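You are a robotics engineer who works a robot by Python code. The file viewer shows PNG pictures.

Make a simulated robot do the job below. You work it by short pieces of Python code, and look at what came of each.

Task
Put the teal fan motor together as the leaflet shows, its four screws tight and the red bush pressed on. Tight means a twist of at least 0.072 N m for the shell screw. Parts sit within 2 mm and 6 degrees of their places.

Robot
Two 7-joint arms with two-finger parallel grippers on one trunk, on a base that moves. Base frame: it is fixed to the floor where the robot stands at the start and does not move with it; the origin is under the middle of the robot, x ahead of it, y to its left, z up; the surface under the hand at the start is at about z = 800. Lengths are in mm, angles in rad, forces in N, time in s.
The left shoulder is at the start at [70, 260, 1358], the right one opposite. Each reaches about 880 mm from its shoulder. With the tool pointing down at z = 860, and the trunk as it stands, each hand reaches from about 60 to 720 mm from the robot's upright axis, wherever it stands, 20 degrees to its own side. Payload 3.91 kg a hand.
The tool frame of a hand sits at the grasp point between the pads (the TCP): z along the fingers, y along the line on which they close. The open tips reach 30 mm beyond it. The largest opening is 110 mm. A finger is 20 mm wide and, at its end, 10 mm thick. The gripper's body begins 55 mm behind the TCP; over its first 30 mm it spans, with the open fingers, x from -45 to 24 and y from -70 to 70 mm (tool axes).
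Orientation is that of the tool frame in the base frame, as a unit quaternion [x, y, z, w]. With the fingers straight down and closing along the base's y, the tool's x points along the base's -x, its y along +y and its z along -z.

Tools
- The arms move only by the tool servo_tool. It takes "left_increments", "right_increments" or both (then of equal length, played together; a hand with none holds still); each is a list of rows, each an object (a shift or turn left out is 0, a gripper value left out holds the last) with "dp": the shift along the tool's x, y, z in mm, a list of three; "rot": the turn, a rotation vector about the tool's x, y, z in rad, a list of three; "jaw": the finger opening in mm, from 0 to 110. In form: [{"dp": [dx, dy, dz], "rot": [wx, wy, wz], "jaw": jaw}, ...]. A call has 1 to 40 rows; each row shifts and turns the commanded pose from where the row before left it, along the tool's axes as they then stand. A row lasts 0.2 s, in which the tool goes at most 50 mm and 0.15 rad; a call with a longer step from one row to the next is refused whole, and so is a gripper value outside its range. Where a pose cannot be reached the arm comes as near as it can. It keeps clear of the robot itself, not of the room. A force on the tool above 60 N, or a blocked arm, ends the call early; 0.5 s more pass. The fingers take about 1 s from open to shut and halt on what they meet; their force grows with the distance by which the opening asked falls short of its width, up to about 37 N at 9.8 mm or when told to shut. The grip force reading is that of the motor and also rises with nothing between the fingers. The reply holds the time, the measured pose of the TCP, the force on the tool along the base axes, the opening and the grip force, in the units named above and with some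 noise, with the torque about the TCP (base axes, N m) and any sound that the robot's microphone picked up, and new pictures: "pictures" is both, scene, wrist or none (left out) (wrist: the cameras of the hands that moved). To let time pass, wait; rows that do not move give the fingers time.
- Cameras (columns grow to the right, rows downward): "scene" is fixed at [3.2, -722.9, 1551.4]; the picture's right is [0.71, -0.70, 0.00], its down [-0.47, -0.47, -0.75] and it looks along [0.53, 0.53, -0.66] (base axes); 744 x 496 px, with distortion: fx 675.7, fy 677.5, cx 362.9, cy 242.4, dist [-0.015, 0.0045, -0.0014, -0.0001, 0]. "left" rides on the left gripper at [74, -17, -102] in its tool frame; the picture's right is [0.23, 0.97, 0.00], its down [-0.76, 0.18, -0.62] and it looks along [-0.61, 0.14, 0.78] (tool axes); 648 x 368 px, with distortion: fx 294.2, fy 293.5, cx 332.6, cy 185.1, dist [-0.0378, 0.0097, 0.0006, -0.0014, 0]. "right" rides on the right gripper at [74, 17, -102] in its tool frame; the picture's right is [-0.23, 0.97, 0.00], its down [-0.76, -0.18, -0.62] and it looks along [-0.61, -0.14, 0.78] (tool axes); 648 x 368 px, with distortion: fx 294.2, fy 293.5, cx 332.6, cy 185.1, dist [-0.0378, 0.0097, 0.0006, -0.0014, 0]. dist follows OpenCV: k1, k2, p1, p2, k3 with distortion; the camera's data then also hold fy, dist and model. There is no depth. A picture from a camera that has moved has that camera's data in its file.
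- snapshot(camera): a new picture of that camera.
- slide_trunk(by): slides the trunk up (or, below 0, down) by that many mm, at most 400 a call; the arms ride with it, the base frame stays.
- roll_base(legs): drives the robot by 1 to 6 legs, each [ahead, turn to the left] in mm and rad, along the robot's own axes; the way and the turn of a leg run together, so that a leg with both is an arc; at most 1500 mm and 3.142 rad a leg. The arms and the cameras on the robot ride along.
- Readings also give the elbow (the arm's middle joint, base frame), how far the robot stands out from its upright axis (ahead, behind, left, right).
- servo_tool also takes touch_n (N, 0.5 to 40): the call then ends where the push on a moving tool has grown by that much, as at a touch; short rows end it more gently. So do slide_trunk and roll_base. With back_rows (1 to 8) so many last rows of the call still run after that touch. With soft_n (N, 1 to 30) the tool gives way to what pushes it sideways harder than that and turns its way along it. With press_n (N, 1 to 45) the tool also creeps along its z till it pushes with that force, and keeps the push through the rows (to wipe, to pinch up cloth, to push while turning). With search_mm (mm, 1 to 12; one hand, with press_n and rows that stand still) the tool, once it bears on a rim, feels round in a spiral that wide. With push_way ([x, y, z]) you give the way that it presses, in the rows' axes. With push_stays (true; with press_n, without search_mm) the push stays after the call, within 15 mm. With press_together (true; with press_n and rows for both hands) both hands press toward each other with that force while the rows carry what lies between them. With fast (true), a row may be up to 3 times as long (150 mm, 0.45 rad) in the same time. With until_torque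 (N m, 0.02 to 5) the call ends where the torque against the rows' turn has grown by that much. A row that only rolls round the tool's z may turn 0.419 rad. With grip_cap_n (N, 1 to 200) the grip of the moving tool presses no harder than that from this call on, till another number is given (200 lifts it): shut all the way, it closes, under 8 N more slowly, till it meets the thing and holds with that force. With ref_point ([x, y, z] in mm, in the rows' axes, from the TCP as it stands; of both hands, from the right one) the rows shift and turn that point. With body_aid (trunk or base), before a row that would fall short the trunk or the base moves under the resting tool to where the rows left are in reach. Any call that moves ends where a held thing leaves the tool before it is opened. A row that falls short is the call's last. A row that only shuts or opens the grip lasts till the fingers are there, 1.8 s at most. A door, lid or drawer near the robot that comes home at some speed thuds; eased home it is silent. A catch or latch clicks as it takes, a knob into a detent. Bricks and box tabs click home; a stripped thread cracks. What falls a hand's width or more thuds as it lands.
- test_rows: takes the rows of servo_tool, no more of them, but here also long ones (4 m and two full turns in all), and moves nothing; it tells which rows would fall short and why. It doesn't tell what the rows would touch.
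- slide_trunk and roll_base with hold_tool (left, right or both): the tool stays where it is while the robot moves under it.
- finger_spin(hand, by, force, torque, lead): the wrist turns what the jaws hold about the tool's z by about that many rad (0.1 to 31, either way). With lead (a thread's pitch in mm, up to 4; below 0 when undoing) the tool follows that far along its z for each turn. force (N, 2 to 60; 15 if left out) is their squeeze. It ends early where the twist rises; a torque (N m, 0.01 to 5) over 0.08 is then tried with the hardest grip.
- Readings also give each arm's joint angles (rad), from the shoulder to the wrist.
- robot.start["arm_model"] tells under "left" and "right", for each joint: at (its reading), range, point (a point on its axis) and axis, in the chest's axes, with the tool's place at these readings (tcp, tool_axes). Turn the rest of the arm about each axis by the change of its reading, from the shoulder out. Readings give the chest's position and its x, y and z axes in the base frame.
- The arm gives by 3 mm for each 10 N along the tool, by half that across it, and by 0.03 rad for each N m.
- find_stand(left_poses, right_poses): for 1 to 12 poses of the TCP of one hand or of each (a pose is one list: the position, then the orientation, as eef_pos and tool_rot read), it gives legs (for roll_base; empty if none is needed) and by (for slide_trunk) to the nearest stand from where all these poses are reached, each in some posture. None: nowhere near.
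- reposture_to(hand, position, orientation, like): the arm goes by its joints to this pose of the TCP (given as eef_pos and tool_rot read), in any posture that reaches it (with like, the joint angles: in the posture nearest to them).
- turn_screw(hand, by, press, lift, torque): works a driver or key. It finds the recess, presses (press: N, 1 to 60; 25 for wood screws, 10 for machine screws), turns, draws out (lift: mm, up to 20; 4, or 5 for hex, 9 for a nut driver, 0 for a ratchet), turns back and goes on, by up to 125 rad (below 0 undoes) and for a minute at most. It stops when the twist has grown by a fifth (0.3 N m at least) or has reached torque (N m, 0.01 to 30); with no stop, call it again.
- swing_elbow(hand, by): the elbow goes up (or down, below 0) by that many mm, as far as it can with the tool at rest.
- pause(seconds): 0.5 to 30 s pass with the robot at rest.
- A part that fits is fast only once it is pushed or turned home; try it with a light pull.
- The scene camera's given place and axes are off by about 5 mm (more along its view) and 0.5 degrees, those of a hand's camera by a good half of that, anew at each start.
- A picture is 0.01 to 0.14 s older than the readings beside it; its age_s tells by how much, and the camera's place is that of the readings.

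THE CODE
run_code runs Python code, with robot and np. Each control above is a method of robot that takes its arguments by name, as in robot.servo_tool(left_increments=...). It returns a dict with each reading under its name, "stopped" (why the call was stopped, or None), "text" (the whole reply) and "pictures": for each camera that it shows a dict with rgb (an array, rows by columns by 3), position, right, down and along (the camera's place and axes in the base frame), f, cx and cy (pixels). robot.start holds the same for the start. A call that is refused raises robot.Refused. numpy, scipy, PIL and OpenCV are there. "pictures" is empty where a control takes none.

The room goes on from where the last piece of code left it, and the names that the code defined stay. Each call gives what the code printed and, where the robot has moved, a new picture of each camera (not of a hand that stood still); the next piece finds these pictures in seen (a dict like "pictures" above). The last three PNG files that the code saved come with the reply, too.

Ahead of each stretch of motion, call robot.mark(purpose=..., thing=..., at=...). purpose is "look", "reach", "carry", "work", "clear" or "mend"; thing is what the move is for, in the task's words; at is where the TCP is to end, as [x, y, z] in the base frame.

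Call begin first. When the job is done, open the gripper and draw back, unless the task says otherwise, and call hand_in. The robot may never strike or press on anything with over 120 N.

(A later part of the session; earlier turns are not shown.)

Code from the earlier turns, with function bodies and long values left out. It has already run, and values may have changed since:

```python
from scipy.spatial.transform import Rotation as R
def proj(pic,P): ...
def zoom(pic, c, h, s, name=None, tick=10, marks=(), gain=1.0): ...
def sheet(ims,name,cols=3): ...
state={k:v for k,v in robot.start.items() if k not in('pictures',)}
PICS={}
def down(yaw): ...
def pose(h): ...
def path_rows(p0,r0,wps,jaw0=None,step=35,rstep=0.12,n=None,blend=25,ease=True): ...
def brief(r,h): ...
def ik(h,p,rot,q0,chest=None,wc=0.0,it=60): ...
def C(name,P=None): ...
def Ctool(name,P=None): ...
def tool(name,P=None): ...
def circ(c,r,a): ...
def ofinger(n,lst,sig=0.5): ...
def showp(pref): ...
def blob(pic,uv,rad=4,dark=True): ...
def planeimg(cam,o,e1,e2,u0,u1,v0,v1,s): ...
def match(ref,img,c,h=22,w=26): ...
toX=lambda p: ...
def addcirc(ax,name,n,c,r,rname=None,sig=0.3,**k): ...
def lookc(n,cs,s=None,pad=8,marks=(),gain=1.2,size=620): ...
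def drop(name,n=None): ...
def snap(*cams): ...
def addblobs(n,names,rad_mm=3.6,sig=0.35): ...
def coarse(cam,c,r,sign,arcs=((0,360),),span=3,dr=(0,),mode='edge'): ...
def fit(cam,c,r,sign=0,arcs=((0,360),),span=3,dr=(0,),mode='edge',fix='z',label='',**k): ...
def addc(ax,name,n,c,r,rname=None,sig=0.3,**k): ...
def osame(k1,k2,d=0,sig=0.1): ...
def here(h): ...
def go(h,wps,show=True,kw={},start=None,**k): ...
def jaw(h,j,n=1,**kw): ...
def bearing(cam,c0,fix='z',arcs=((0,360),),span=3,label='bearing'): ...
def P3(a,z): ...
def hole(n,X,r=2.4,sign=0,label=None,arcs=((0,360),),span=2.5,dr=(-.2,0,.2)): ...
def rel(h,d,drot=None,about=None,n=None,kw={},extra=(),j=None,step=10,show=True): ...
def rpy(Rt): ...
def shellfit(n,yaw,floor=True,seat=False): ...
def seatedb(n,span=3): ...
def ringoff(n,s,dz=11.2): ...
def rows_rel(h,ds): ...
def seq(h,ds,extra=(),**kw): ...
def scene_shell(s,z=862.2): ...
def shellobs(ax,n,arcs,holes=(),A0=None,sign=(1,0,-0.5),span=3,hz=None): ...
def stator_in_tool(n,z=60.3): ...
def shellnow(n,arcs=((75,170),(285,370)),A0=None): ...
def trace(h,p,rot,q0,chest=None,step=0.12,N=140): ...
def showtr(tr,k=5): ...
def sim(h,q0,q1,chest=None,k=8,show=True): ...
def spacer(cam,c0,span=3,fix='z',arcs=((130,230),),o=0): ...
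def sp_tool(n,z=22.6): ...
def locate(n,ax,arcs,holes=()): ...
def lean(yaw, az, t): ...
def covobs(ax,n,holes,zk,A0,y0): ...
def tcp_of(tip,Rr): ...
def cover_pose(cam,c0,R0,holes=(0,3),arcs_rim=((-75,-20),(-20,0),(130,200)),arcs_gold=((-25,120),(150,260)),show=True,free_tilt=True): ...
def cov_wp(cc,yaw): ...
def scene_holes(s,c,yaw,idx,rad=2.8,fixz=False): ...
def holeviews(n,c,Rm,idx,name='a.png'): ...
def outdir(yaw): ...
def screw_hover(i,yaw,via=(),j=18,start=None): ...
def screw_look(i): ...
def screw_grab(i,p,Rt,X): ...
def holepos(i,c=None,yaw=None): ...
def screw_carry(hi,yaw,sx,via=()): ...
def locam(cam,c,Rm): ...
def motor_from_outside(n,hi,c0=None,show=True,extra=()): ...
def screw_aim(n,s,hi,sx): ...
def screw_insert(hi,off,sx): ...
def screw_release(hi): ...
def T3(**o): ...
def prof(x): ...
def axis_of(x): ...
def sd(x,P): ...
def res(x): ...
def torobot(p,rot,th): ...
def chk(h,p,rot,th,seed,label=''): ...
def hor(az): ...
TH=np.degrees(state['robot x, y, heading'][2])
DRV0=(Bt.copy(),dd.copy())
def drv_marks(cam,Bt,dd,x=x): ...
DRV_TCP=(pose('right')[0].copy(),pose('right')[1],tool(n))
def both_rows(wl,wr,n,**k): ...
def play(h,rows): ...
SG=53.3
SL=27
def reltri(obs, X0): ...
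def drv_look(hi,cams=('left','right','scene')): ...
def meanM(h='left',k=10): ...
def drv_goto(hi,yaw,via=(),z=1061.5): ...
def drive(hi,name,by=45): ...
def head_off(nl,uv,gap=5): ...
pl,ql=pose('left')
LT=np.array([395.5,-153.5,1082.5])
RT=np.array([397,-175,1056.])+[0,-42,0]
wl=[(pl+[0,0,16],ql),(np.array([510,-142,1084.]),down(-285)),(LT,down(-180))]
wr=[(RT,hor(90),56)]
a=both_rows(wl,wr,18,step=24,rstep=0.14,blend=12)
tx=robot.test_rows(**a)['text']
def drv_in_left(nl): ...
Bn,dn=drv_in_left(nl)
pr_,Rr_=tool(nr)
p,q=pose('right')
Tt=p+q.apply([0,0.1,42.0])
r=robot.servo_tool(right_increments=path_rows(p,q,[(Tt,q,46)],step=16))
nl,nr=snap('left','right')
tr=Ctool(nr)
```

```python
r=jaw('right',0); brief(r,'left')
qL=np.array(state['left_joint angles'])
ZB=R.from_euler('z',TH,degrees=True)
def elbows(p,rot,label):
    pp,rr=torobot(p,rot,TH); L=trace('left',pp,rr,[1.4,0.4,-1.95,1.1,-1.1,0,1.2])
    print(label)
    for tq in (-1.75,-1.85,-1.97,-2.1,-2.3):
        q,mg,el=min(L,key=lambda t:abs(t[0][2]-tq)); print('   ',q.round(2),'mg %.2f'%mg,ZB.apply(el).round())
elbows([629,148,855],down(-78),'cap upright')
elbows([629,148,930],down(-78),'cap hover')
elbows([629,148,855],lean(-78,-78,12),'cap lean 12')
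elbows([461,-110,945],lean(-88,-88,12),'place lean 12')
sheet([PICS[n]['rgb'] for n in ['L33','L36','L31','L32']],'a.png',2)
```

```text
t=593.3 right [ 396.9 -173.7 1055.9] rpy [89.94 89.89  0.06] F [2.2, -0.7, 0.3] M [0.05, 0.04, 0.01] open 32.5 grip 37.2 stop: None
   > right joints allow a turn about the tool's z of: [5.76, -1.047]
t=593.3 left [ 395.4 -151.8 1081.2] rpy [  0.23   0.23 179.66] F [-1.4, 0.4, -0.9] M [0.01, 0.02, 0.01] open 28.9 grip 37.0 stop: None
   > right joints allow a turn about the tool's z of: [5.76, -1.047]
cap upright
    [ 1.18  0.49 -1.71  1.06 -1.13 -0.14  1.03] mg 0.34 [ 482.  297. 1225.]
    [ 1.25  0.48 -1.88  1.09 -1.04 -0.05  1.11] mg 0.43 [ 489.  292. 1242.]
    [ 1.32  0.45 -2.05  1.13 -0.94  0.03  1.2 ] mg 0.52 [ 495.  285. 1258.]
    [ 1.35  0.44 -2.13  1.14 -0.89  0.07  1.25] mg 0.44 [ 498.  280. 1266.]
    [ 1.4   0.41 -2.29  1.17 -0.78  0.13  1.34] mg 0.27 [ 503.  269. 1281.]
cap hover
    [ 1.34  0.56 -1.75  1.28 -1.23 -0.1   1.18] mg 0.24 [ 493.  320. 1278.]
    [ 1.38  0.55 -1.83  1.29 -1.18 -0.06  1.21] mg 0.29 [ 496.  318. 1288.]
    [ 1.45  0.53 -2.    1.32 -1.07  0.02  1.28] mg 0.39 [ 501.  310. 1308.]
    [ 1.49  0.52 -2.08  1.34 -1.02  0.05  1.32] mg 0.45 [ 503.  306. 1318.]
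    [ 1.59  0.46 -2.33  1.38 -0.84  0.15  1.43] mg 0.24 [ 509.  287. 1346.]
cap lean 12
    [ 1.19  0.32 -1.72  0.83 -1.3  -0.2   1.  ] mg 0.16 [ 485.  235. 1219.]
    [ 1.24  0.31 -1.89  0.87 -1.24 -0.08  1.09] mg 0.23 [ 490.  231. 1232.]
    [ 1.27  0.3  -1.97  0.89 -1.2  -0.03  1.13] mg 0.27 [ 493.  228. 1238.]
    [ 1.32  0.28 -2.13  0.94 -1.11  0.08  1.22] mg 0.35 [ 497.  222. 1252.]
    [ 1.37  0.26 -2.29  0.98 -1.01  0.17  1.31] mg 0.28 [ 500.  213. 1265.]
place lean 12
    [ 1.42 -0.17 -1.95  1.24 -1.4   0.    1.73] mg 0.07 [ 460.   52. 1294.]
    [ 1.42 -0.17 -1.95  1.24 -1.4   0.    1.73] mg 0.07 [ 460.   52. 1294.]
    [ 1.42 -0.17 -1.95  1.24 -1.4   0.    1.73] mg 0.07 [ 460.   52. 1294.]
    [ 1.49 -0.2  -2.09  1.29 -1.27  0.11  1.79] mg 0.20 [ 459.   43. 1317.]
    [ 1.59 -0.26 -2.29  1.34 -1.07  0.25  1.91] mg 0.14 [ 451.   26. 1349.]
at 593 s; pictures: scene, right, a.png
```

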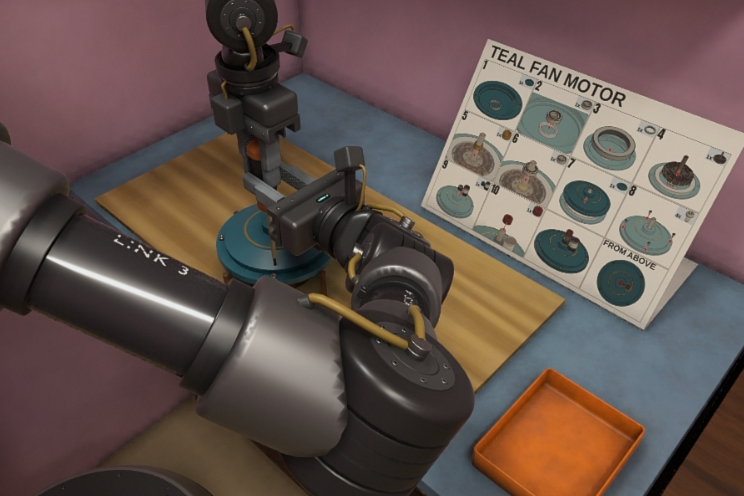

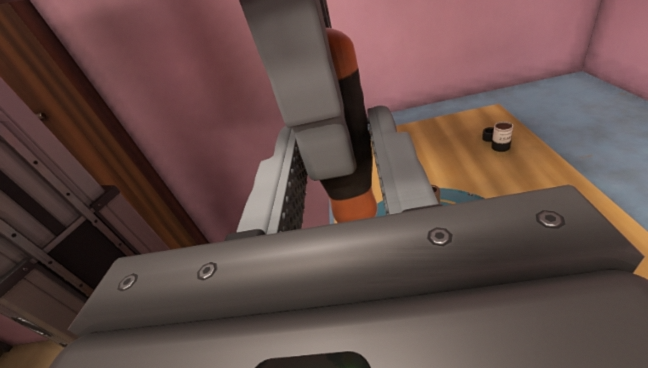

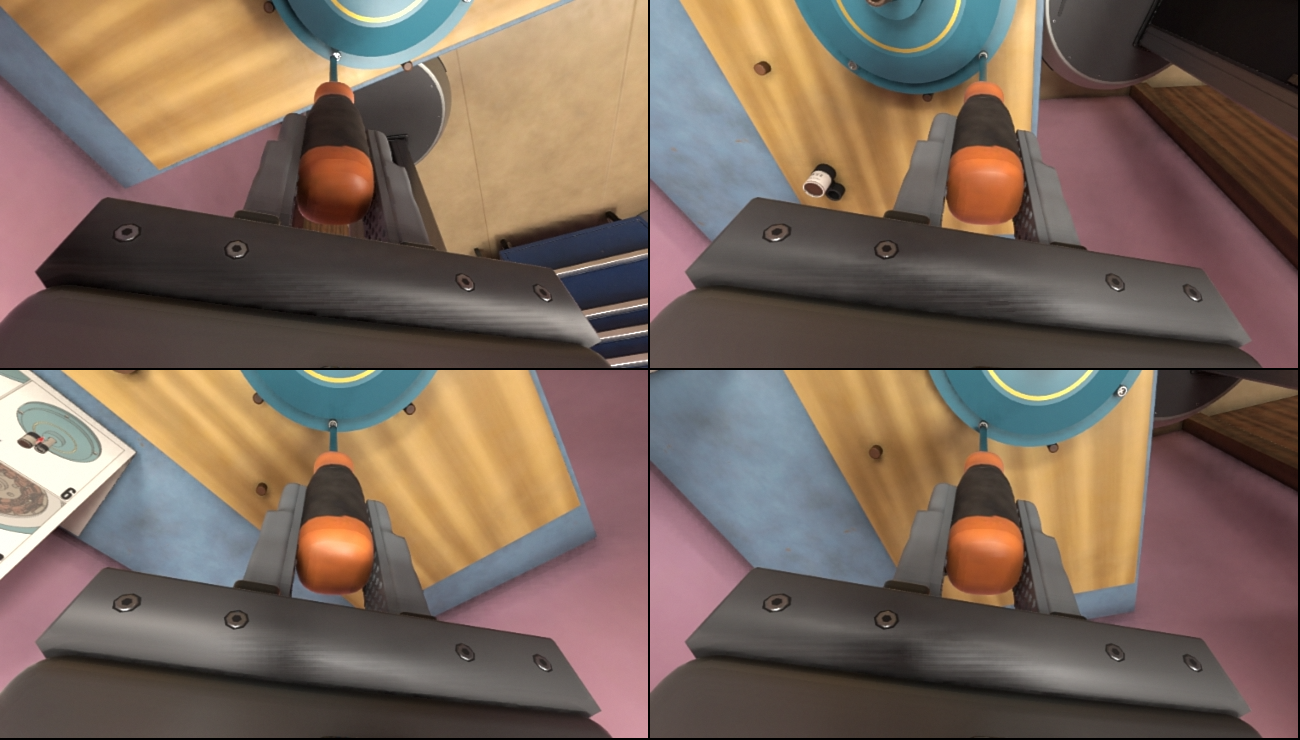

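```python
pl,ql=pose('left'); pr,qr=pose('right')
CAN=np.array([629.3,147.7,852.]); CLIP=np.array([622.5,179.2,826.])
cy=np.degrees(np.arctan2(*(CAN-CLIP)[[1,0]])); print('can azimuth',cy)
LC=lean(cy,cy,7); zl=LC.apply([0,0,1.])
GC=CAN+[0,0,-14]-14*zl      # pads' middle on the can, 14 mm under its top
print('grasp',GC,'tips',GC+30*zl)
HC=GC-56*zl
p0,R0=DRV_TCP[2]; RD=R.from_matrix(R0); PD=p0+R0@[1.8,0,-0.3]; print(PD)
rv_=(RD.inv()*qr).as_rotvec()
wr=[(np.array([400,-230,1045.]),RD*R.from_rotvec(rv_*0.55)),(PD+[0,8,105],RD*R.from_rotvec(rv_*0.1)),(PD+[0,0,50],RD),(PD+[0,0,18],RD)]
wl=[(pl+[0,0,82],ql,48),(np.array([500,-40,1135.]),lean(-140,cy,3),48),(np.array([600,100,985.]),lean(-92,cy,7),48),(HC,LC,48)]
rl=path_rows(pl,ql,wl,n=25,step=30,blend=20); rr=[{}]*5+path_rows(pr,qr,wr,n=20,step=30)
a=dict(left_increments=[{'jaw':48}]+rl,right_increments=[{}]+rr)
qq=qL.copy()
for (pr_,qr_),(pl_,ql_) in zip(play('right',a['right_increments']),play('left',a['left_increments'])):
    pp,rq=torobot(pl_,ql_,TH); qq,err,mg,el=ik('left',pp,rq,qq,None,wc=0.5,it=20)
    print('tip',(pr_+qr_.apply([-156,0,22])).round(),'butt',(pr_+qr_.apply([51.5,0,22])).round(),'left',pl_.round(),'elbow',ZB.apply(el).round(),qq[2].round(2))
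print([round(max(np.linalg.norm(r.get(k,0)) for r in a[h]),2) for h in a for k in ('dp','rot')])
print(robot.test_rows(**a)['text'])
```

```text
can azimuth -77.81831831334712
grasp [629.66 146.03 851.9 ] tips [628.89 149.61 822.12]
[ 405.04 -276.56  848.27]
tip [ 397. -152.  900.] butt [ 397. -152. 1107.] left [ 395. -152. 1081.] elbow [ 457.   55. 1448.] -1.97
tip [ 397. -152.  900.] butt [ 397. -152. 1107.] left [ 395. -152. 1089.] elbow [ 455.   56. 1456.] -1.97
tip [ 397. -152.  900.] butt [ 397. -152. 1107.] left [ 395. -152. 1106.] elbow [ 452.   59. 1472.] -1.96
tip [ 397. -152.  900.] butt [ 397. -152. 1107.] left [ 395. -152. 1132.] elbow [ 445.   63. 1495.] -1.94
tip [ 397. -152.  900.] butt [ 397. -152. 1107.] left [ 397. -150. 1154.] elbow [ 439.   69. 1514.] -1.93
tip [ 397. -152.  900.] butt [ 397. -152. 1107.] left [ 407. -140. 1160.] elbow [ 442.   80. 1521.] -1.94
tip [ 397. -159.  899.] butt [ 397. -153. 1106.] left [ 421. -124. 1156.] elbow [ 449.   94. 1518.] -1.97
tip [ 398. -174.  897.] butt [ 397. -155. 1104.] left [ 436. -108. 1152.] elbow [ 456.  107. 1516.] -1.99
tip [ 398. -197.  896.] butt [ 397. -158. 1099.] left [ 451.  -92. 1148.] elbow [ 462.  121. 1513.] -2.01
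tip [ 399. -220.  895.] butt [ 398. -162. 1095.] left [ 466.  -76. 1144.] elbow [ 468.  135. 1510.] -2.04
tip [ 400. -243.  897.] butt [ 398. -166. 1089.] left [ 481.  -60. 1140.] elbow [ 473.  148. 1506.] -2.06
tip [ 400. -265.  900.] butt [ 398. -170. 1084.] left [ 496.  -44. 1135.] elbow [ 478.  161. 1501.] -2.08
tip [ 401. -287.  904.] butt [ 399. -175. 1078.] left [ 508.  -29. 1123.] elbow [ 484.  172. 1491.] -2.1
tip [ 402. -307.  907.] butt [ 399. -179. 1070.] left [ 519.  -13. 1106.] elbow [ 491.  183. 1477.] -2.12
tip [ 403. -326.  906.] butt [ 400. -183. 1056.] left [ 530.    2. 1090.] elbow [ 496.  193. 1463.] -2.13
tip [ 404. -343.  903.] butt [ 400. -187. 1039.] left [ 541.   18. 1073.] elbow [ 501.  203. 1448.] -2.14
tip [ 405. -360.  900.] butt [ 401. -191. 1021.] left [ 552.   33. 1057.] elbow [ 505.  214. 1433.] -2.15
tip [ 406. -375.  899.] butt [ 402. -195. 1003.] left [ 563.   49. 1040.] elbow [ 508.  223. 1418.] -2.16
tip [ 407. -389.  898.] butt [ 402. -200.  984.] left [ 574.   64. 1024.] elbow [ 510.  232. 1403.] -2.16
tip [ 408. -402.  898.] butt [ 403. -206.  966.] left [ 585.   79. 1007.] elbow [ 512.  241. 1387.] -2.16
tip [ 408. -413.  898.] butt [ 403. -211.  947.] left [596.  95. 990.] elbow [ 512.  248. 1371.] -2.15
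tip [ 409. -421.  890.] butt [ 404. -216.  924.] left [606. 107. 971.] elbow [ 512.  254. 1352.] -2.13
tip [ 409. -427.  876.] butt [ 404. -221.  897.] left [614. 118. 950.] elbow [ 511.  258. 1332.] -2.11
tip [ 409. -431.  859.] butt [ 404. -224.  871.] left [623. 129. 929.] elbow [ 509.  260. 1312.] -2.08
tip [ 409. -431.  843.] butt [ 404. -224.  854.] left [629. 136. 914.] elbow [ 506.  261. 1297.] -2.05
tip [ 409. -431.  835.] butt [ 404. -224.  847.] left [631. 139. 907.] elbow [ 505.  261. 1290.] -2.04
[np.float64(25.18), np.float64(0.1), np.float64(23.73), np.float64(0.1)]
every row is in reach
at 593 s; pictures: scene
```

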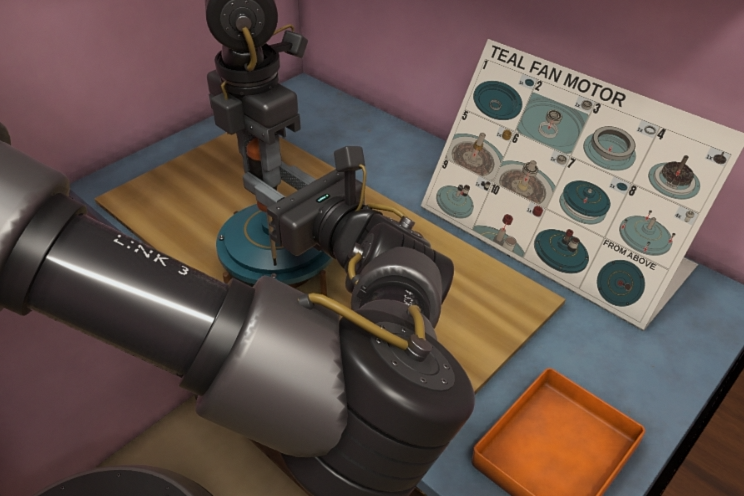

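```python
robot.mark(purpose='carry',thing='screwdriver back to its rails (left hand on to the capacitor)',at=PD.tolist())
r=robot.servo_tool(**a); brief(r,'left'); brief(r,'right'); print(state['left_joint angles'],state['left_elbow'])
nl,nr,s=snap('left','right','scene')
tr=Ctool(nr); a_=np.linspace(0,6.28,30)
rails=np.array([[389.5,-409.5,814.1],[429.5,-408.4,813.9],[424.2,-249.2,814.9],[384.2,-250.3,814.9]])
rl_=np.vstack([np.linspace(rails[0],rails[3],12),np.linspace(rails[1],rails[2],12)])
sheet([zoom(PICS[nr],(335,120),(120,120),3.3,gain=1.3,marks=[drv_marks(tr,np.array([51.5,0,22]),np.array([-1.,0,0])),proj(C(nr),rl_)]),
       zoom(PICS[nl],(333,90),(66,66),6,gain=1.6,marks=[proj(C(nl),circ(CAN,14,a_)),proj(C(nl),circ(CLIP,8.5,a_)),proj(C(nl),circ(CLIP,11.5,a_))])],'a.png',2)
```

```text
t=599.4 left [630.3 141.1 908.5] rpy [ -0.12   7.27 -77.72] F [0.4, -0.7, 0.3] M [-0.03, -0.02, 0.02] open 47.6 grip 0.1 stop: None
   > left joints allow a turn about the tool's z of: [4.538, -1.92]
   > right joints allow a turn about the tool's z of: [5.411, -1.047]
t=599.4 right [ 405.4 -277.9  864.3] rpy [ -0.03   3.16 -88.3 ] F [-0.7, -1.0, 0.6] M [-0.01, 0.02, -0.01] open 32.5 grip 37.2 stop: None
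   > left joints allow a turn about the tool's z of: [4.538, -1.92]
   > right joints allow a turn about the tool's z of: [5.411, -1.047]
[1.459, 0.384, -2.136, 1.19, -1.089, 0.087, 1.33] [508.2, 256.8, 1301.6]
pics ['L43', 'R78', 'S66']
at 599 s; pictures: scene, right, left, a.png
```

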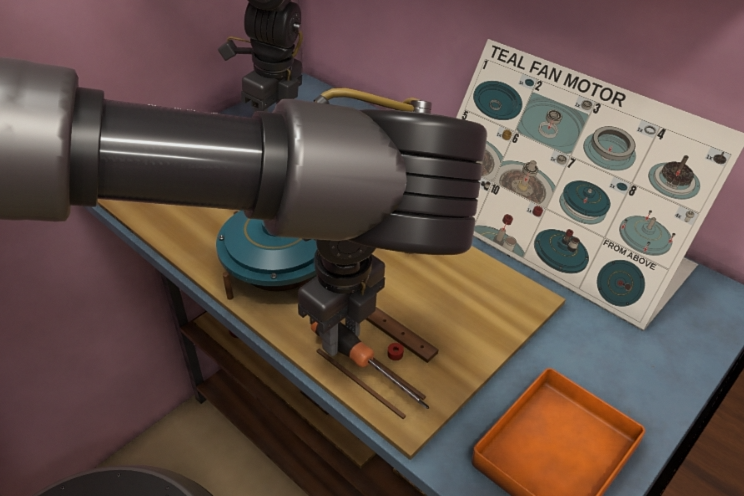

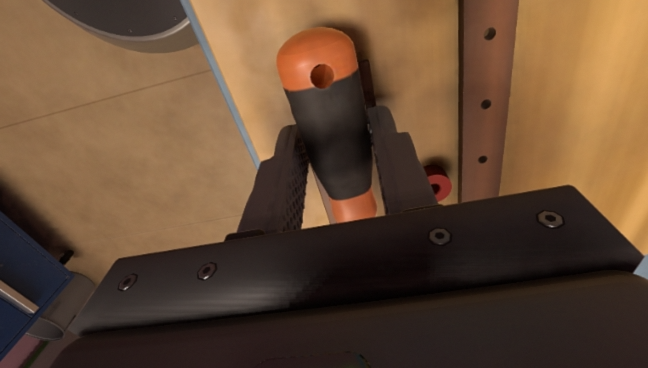

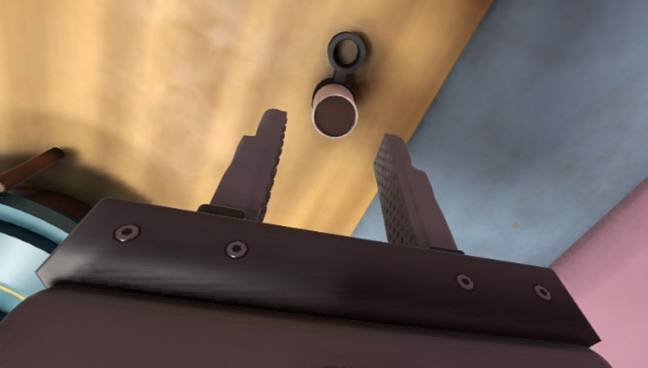

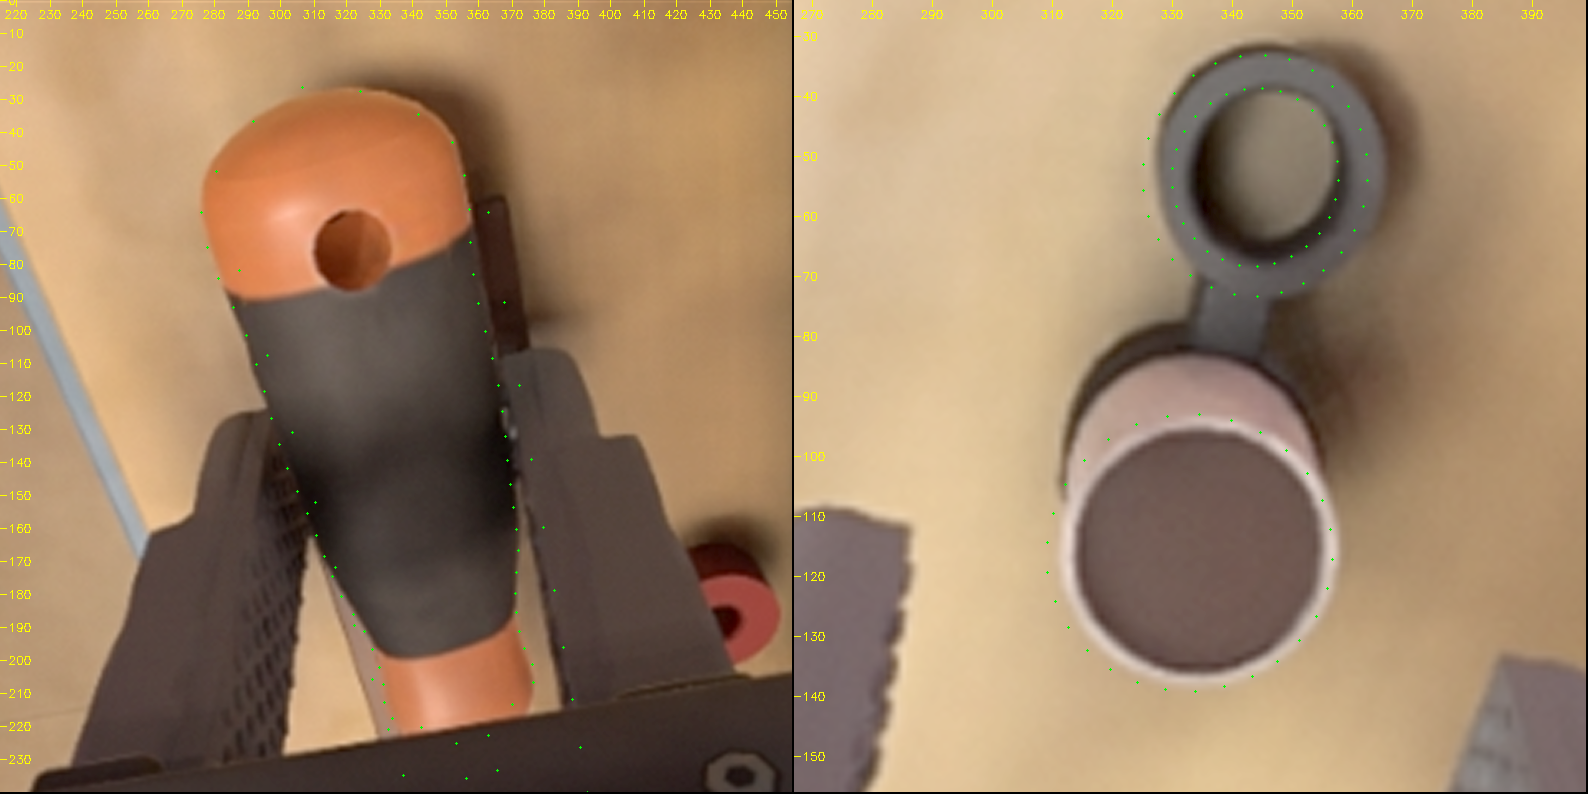

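```python
pc,Rt=tool(nr); d=PD-pc; print(d)
r=seq('right',[(d[0]*0.5,d[1]*0.5,-5),(d[0]*0.5,d[1]*0.5,-5),(0,0,-3)]+[(0,0,-1.5)]*6,touch_n=3)
nr,s=snap('right','scene')
sheet([zoom(PICS[s],(370,368),(70,60),6,gain=1.3,marks=[drv_marks(C(s),*DRV0)]),zoom(PICS[nr],(335,120),(120,120),3,gain=1.3,marks=[proj(C(nr),rl_)])],'a.png',2)
```

```text
[ -0.53  -0.13 -16.47]
t=601.4 right [ 405.4 -276.6  847.9] rpy [ -0.03   3.16 -88.3 ] F [0.7, 0.0, 0.1] M [0.02, 0.04, 0.05] open 32.5 grip 36.8 stop: stopped in row 8 (right hand): the force on the tool changed by as much as was asked; the commanded pose now lies on the row's line, as far along as the tool got
   > right joints allow a turn about the tool's z of: [5.411, -0.873]
   > stopped in row 8 (right hand): the force on the tool changed by as much as was asked; the commanded pose now lies on the row's line, as far along as the tool got
   moved [  0.    1.3 -16.4]
pics ['R79', 'S67']
at 601 s; pictures: scene, right, a.png
```

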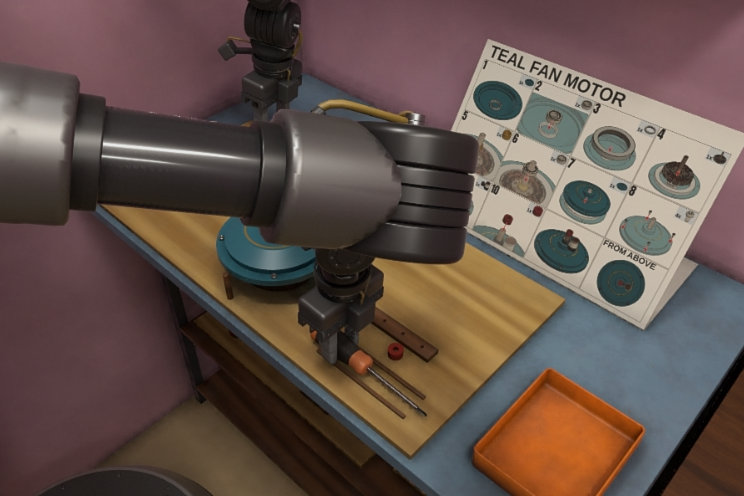

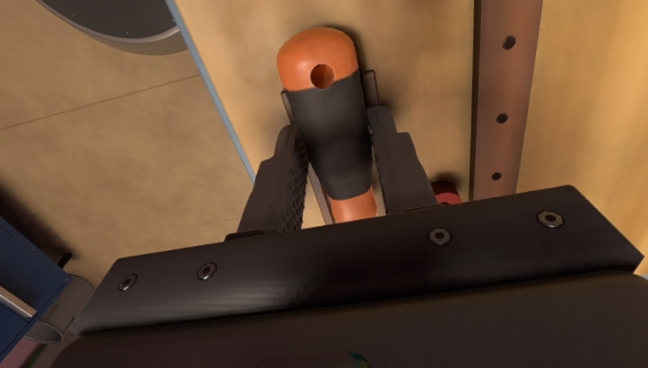

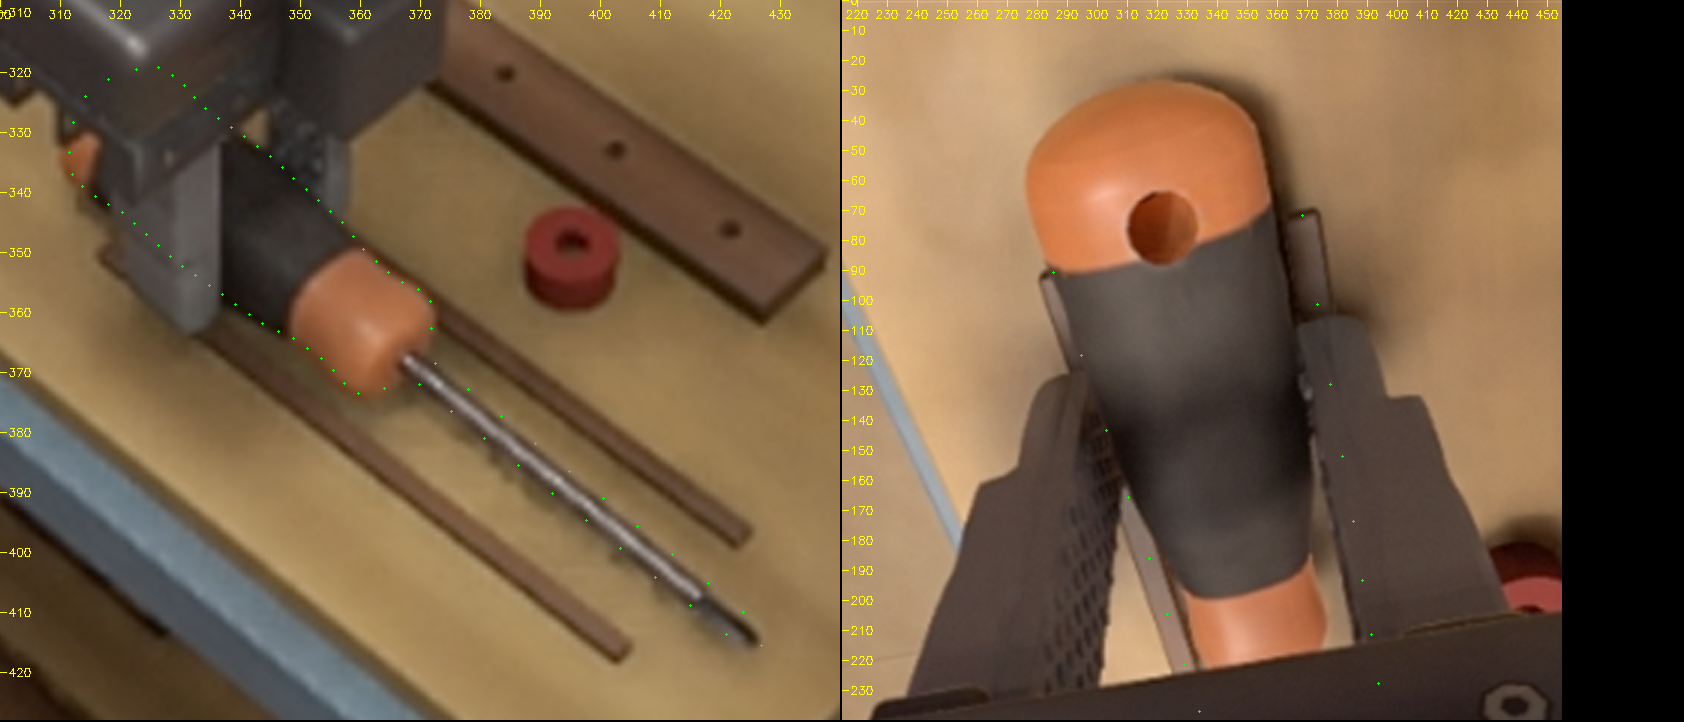

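```python
BUSH=np.array([455.9,-331.4,822.8])
p,q=pose('right'); HB=P3(BUSH,880)
wps=[(p+[0,0,40],q,46),(np.array([432,-306,900.]),down(228),36),(HB,down(183),34)]
rows=[{'jaw':46}]+path_rows(p,q,wps,step=26,rstep=0.14,blend=14)
tx=robot.test_rows(right_increments=rows)['text']; print(len(rows),tx); assert 'fall short' not in tx
robot.mark(purpose='clear',thing='screwdriver (then on over the red bush)',at=HB.tolist())
r=robot.servo_tool(right_increments=rows); brief(r,'right')
nl,nr,s=snap('left','right','scene')
sheet([zoom(PICS['S45'],(520,238),(110,80),8.5,gain=1.0,tick=0)],'a.png',1)
sheet([zoom(PICS['L21'],(545,160),(100,110),4,tick=0),zoom(PICS['L29'],(570,215),(80,110),4,tick=0)],'b.png',2)
```

```text
16 every row is in reach
t=605.3 right [ 454.6 -332.3  880.3] rpy [  -0.23   -0.22 -177.36] F [-0.4, -0.8, -0.3] M [-0.01, -0.01, 0.03] open 33.8 grip 0.0 stop: None
   > right joints allow a turn about the tool's z of: [4.014, -2.443]
pics ['L44', 'R80', 'S68']
at 605 s; pictures: scene, right, a.png, b.png
```

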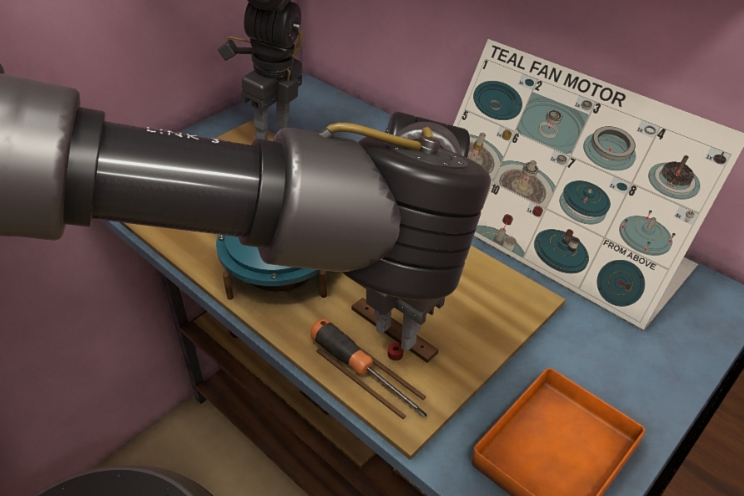

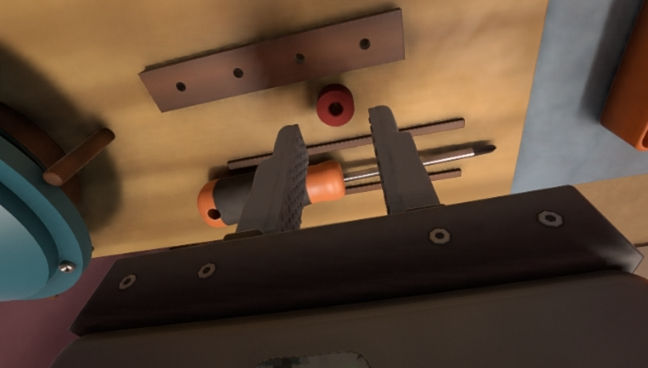

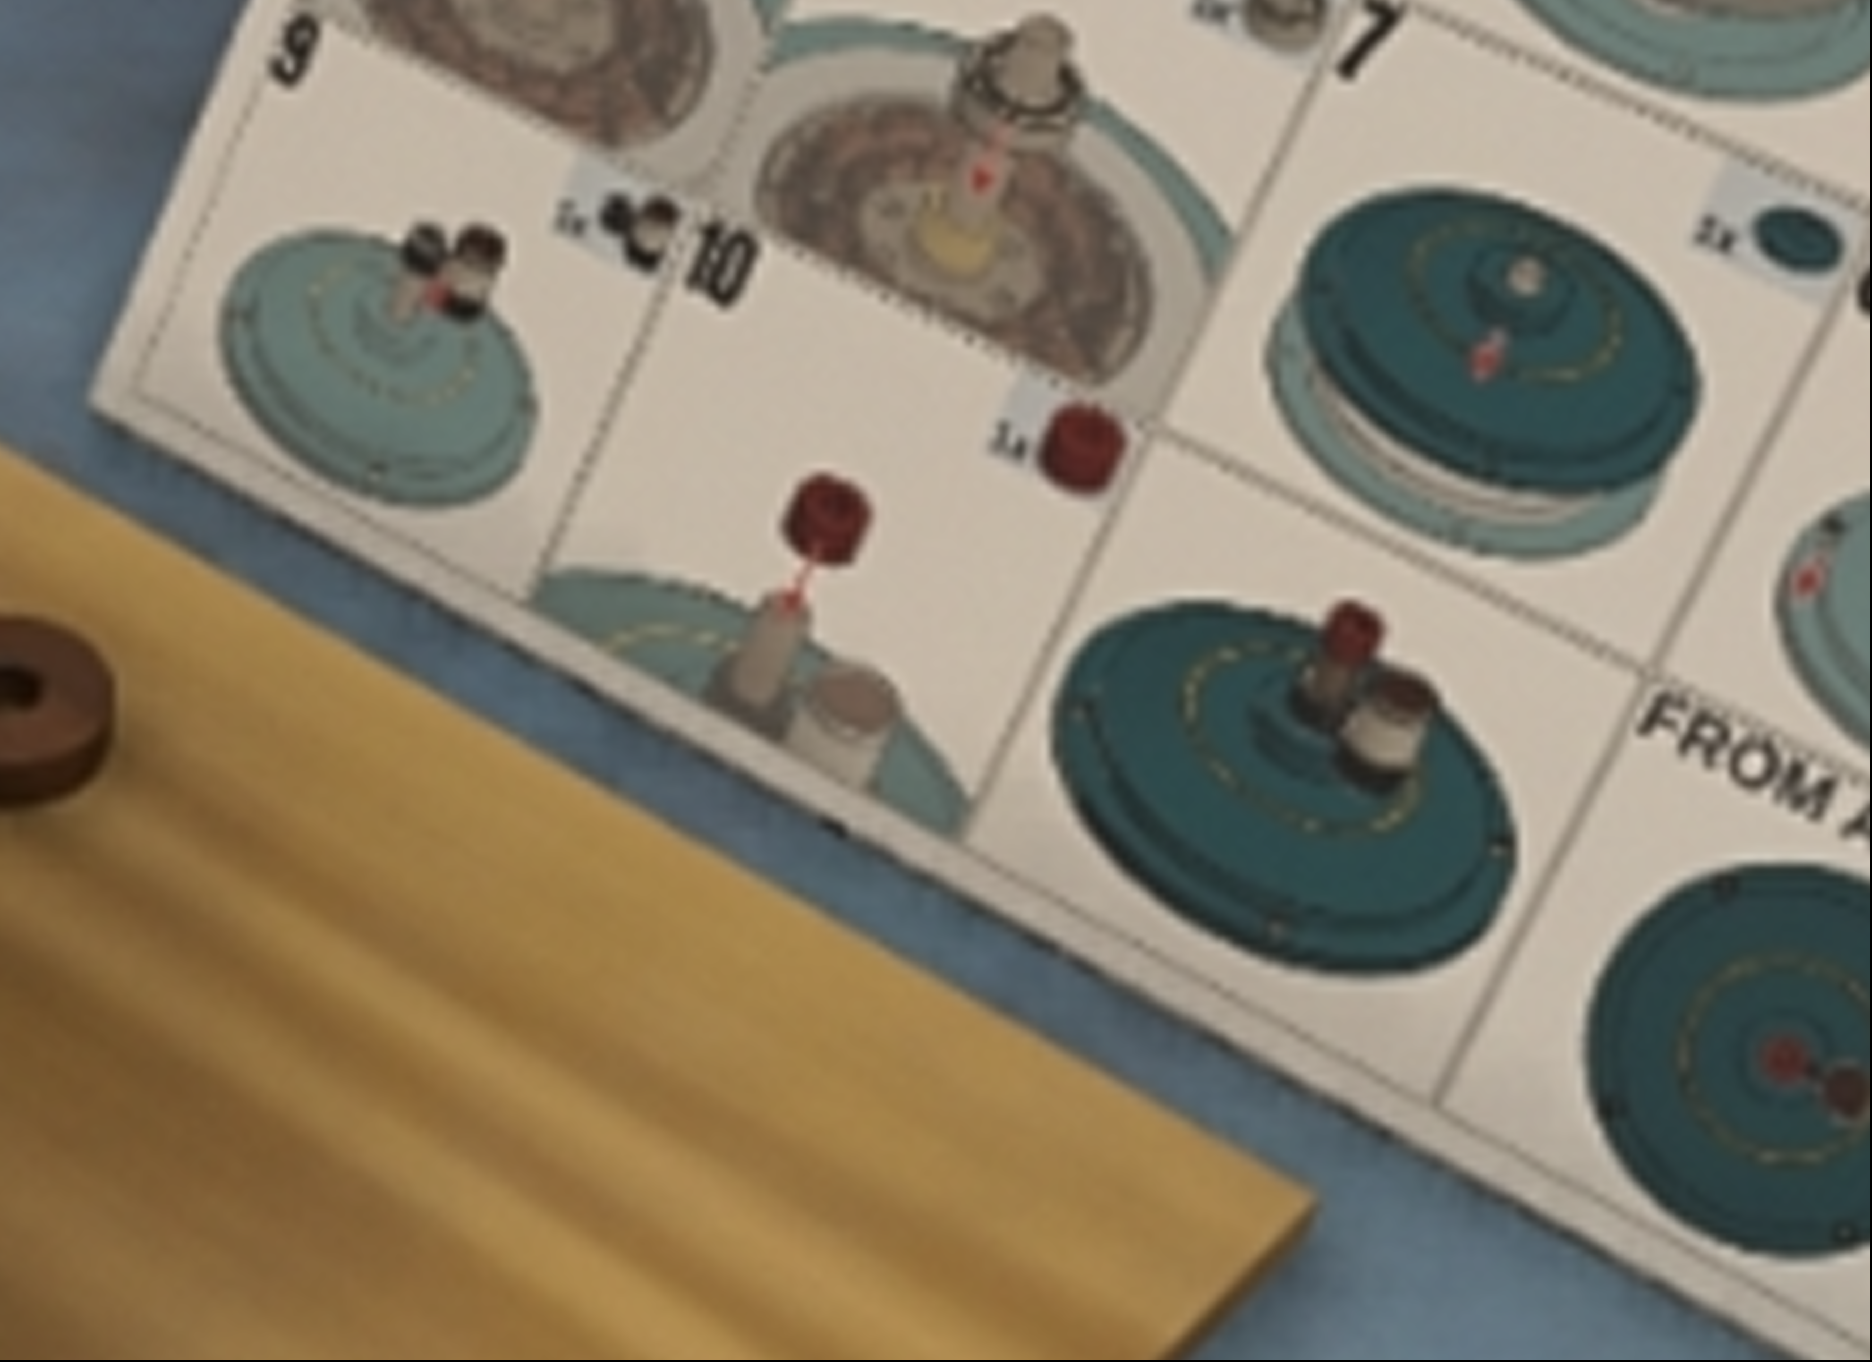

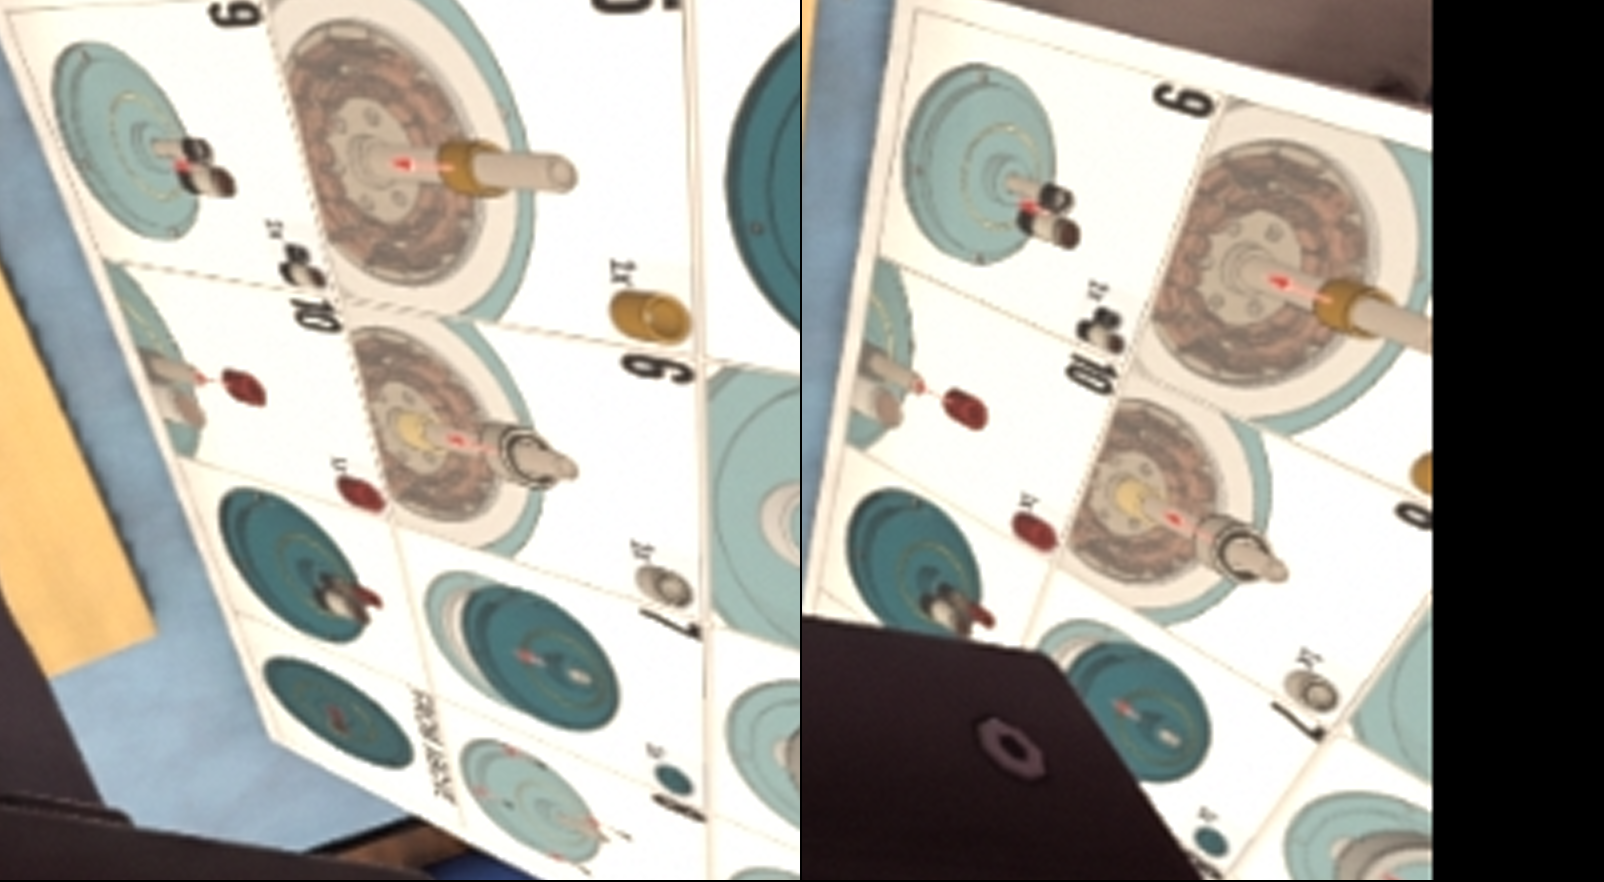

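```python
a_=np.linspace(0,6.28,24)
def capm(cam): return [proj(cam,circ(CAN,13.5,a_)),proj(cam,circ(CLIP,11.5,a_)),proj(cam,circ(P3(CLIP,811),11.5,a_)),proj(cam,circ(P3(CAN,811),14.5,a_))]
ims=[]
for n,h in (('R57',26),('R60',22),('S45',22),('L36',28),('L44',60),('R76',26)):
    c=proj(C(n),np.array([626,162,828.])); ims.append(zoom(PICS[n],c,h,260/h,gain=2.0,marks=capm(C(n))))
sheet(ims,'a.png',3)
cam=C('L44')
c1,r1,e1=fit(cam,CAN,13.4,sign=-1,span=3,dr=(-.3,0,.3),label='can top',arcs=((140,400),))
c2,r2,e2=fit(cam,CLIP,8.0,sign=1,span=3,dr=(-.3,0,.3),label='clip bore',arcs=((170,370),))
c3,r3,e3=fit(cam,CLIP,11.7,sign=1,span=3,dr=(-.3,0,.3),label='clip outer',arcs=((-50,250),))
sheet([zoom(PICS['L44'],(338,85),(45,60),8,gain=1.6,marks=[e1,e2,e3])],'b.png',1)
```

```text
can top [630.21 148.03 852.  ] r 13.75 rms 0.11 n 65
clip bore [623.78 179.62 826.  ] r 8.24 rms 0.15 n 33
clip outer [623.83 180.57 826.  ] r 12.15 rms 0.29 n 39
at 605 s; pictures: a.png, b.png
```

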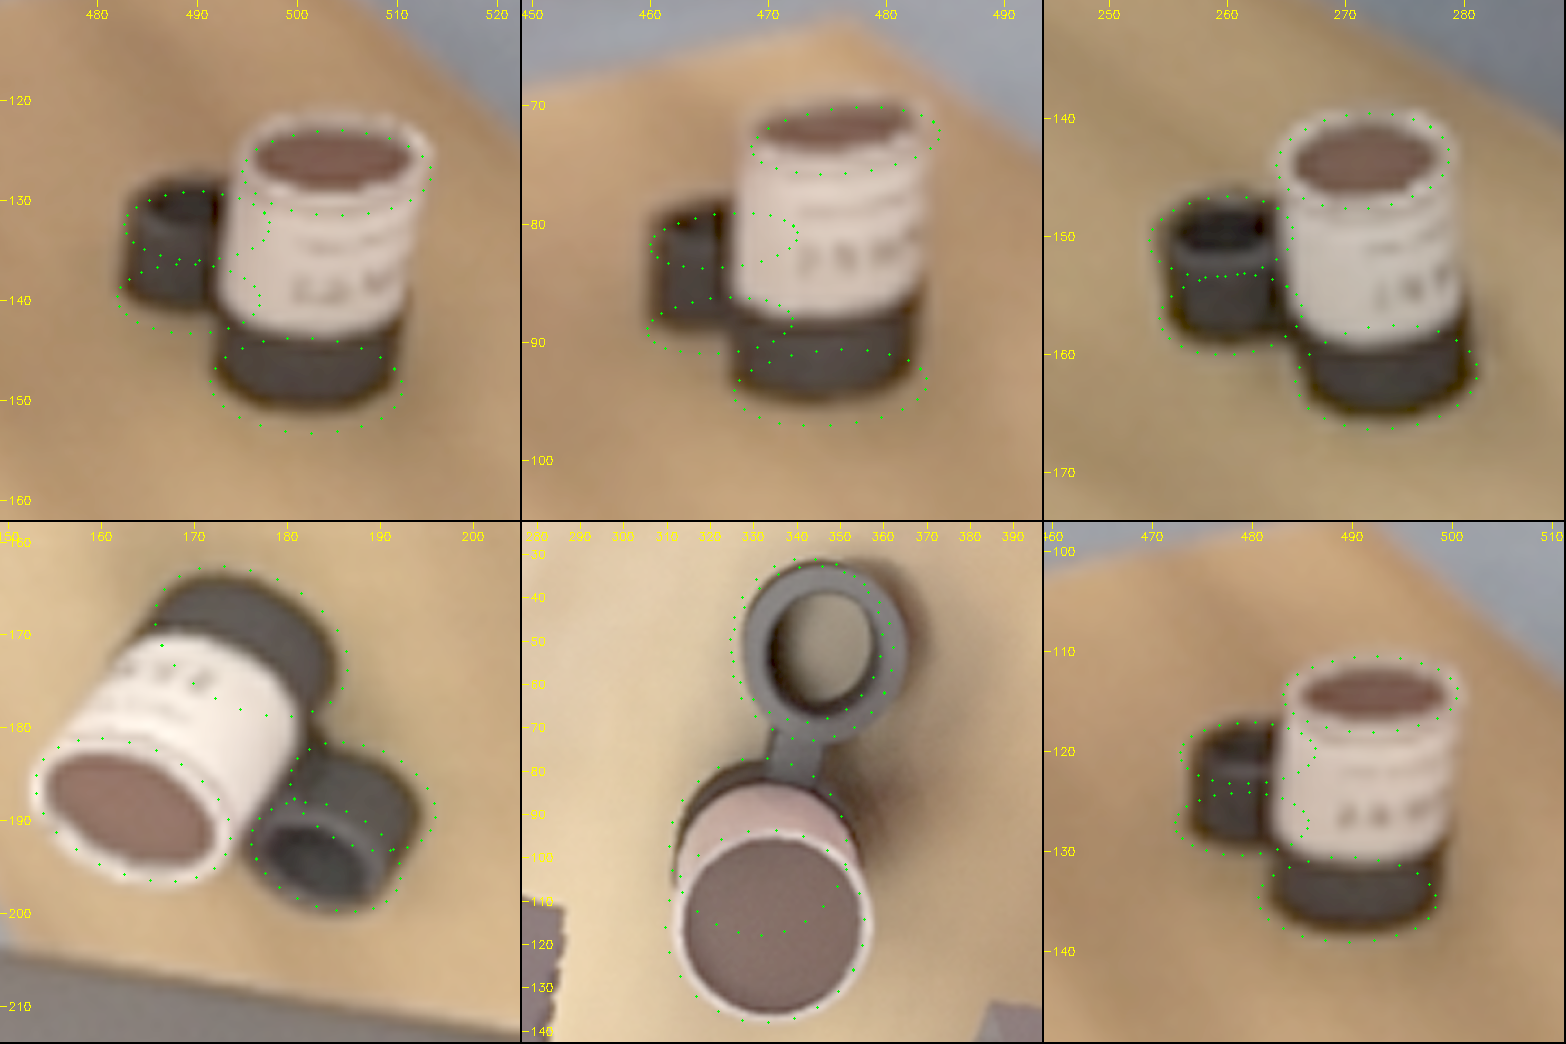

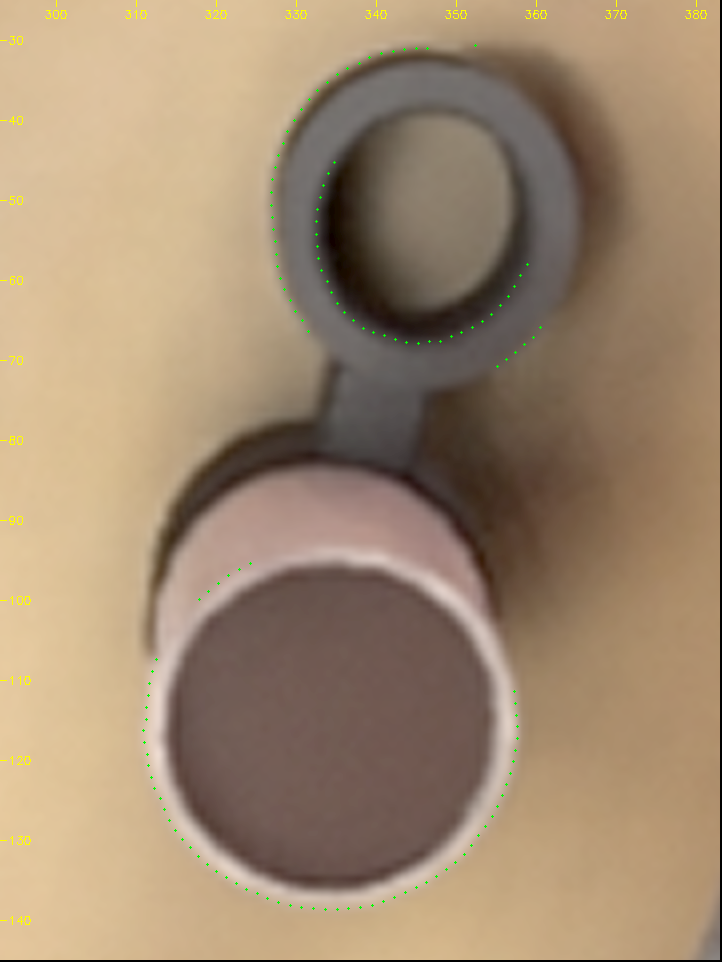

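```python
CAN=c1.copy(); CLIP=c2.copy()
cy=np.degrees(np.arctan2(*(CAN-CLIP)[[1,0]])); print('can azimuth',cy,np.linalg.norm((CAN-CLIP)[:2]))
LC=lean(cy,cy,7); zl=LC.apply([0,0,1.]); GC=P3(CAN,838.5)-17*zl
pc,Rt=tool('L44'); p,q=pose('left'); d=GC-pc; dR=LC*R.from_matrix(Rt).inv()
robot.mark(purpose='reach',thing='capacitor',at=GC.tolist())
rows=path_rows(p,q,[(p+d-22*zl,dR*q,44),(p+d,dR*q,42)],step=14,blend=8)
r=robot.servo_tool(left_increments=rows,touch_n=4); brief(r,'left'); print(state['left_elbow'])
nl=snap('left'); cam=C(nl)
c1,r1,e1=fit(cam,CAN,13.7,sign=-1,span=3,dr=(-.3,0,.3),label='can top',arcs=((190,350),))
c2,r2,e2=fit(cam,CLIP,8.2,sign=1,span=3,dr=(-.3,0,.3),label='clip bore',arcs=((170,370),))
pc,Rt=tool(nl); print('can mid in tool',Rt.T@(P3(c1,838.5)-pc),'clip',Rt.T@(c2-pc),rpy(Rt))
sheet([zoom(PICS[nl],(338,125),(70,80),5.5,gain=1.6,marks=[e1,e2])],'b.png',1)
```

```text
can azimuth -78.50974821621517 32.238863902683356
t=608.2 left [632.  144.8 851.9] rpy [ -0.03   6.93 -78.38] F [0.9, 0.0, 0.5] M [-0.01, 0.0, 0.0] open 41.8 grip 0.1 stop: None
   > left joints allow a turn about the tool's z of: [4.363, -2.094]
[499.4, 241.1, 1257.5]
pics ['L45']
can top [631.42 151.01 852.  ] r 13.64 rms 0.49 n 23
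clip bore [622.6  178.93 826.  ] r 8.12 rms 0.27 n 35
can mid in tool [ 3.85  2.04 14.46] clip [31.24 -1.03 30.4 ] [  0.05   6.97 -78.47]
at 608 s; pictures: scene, left, b.png
```

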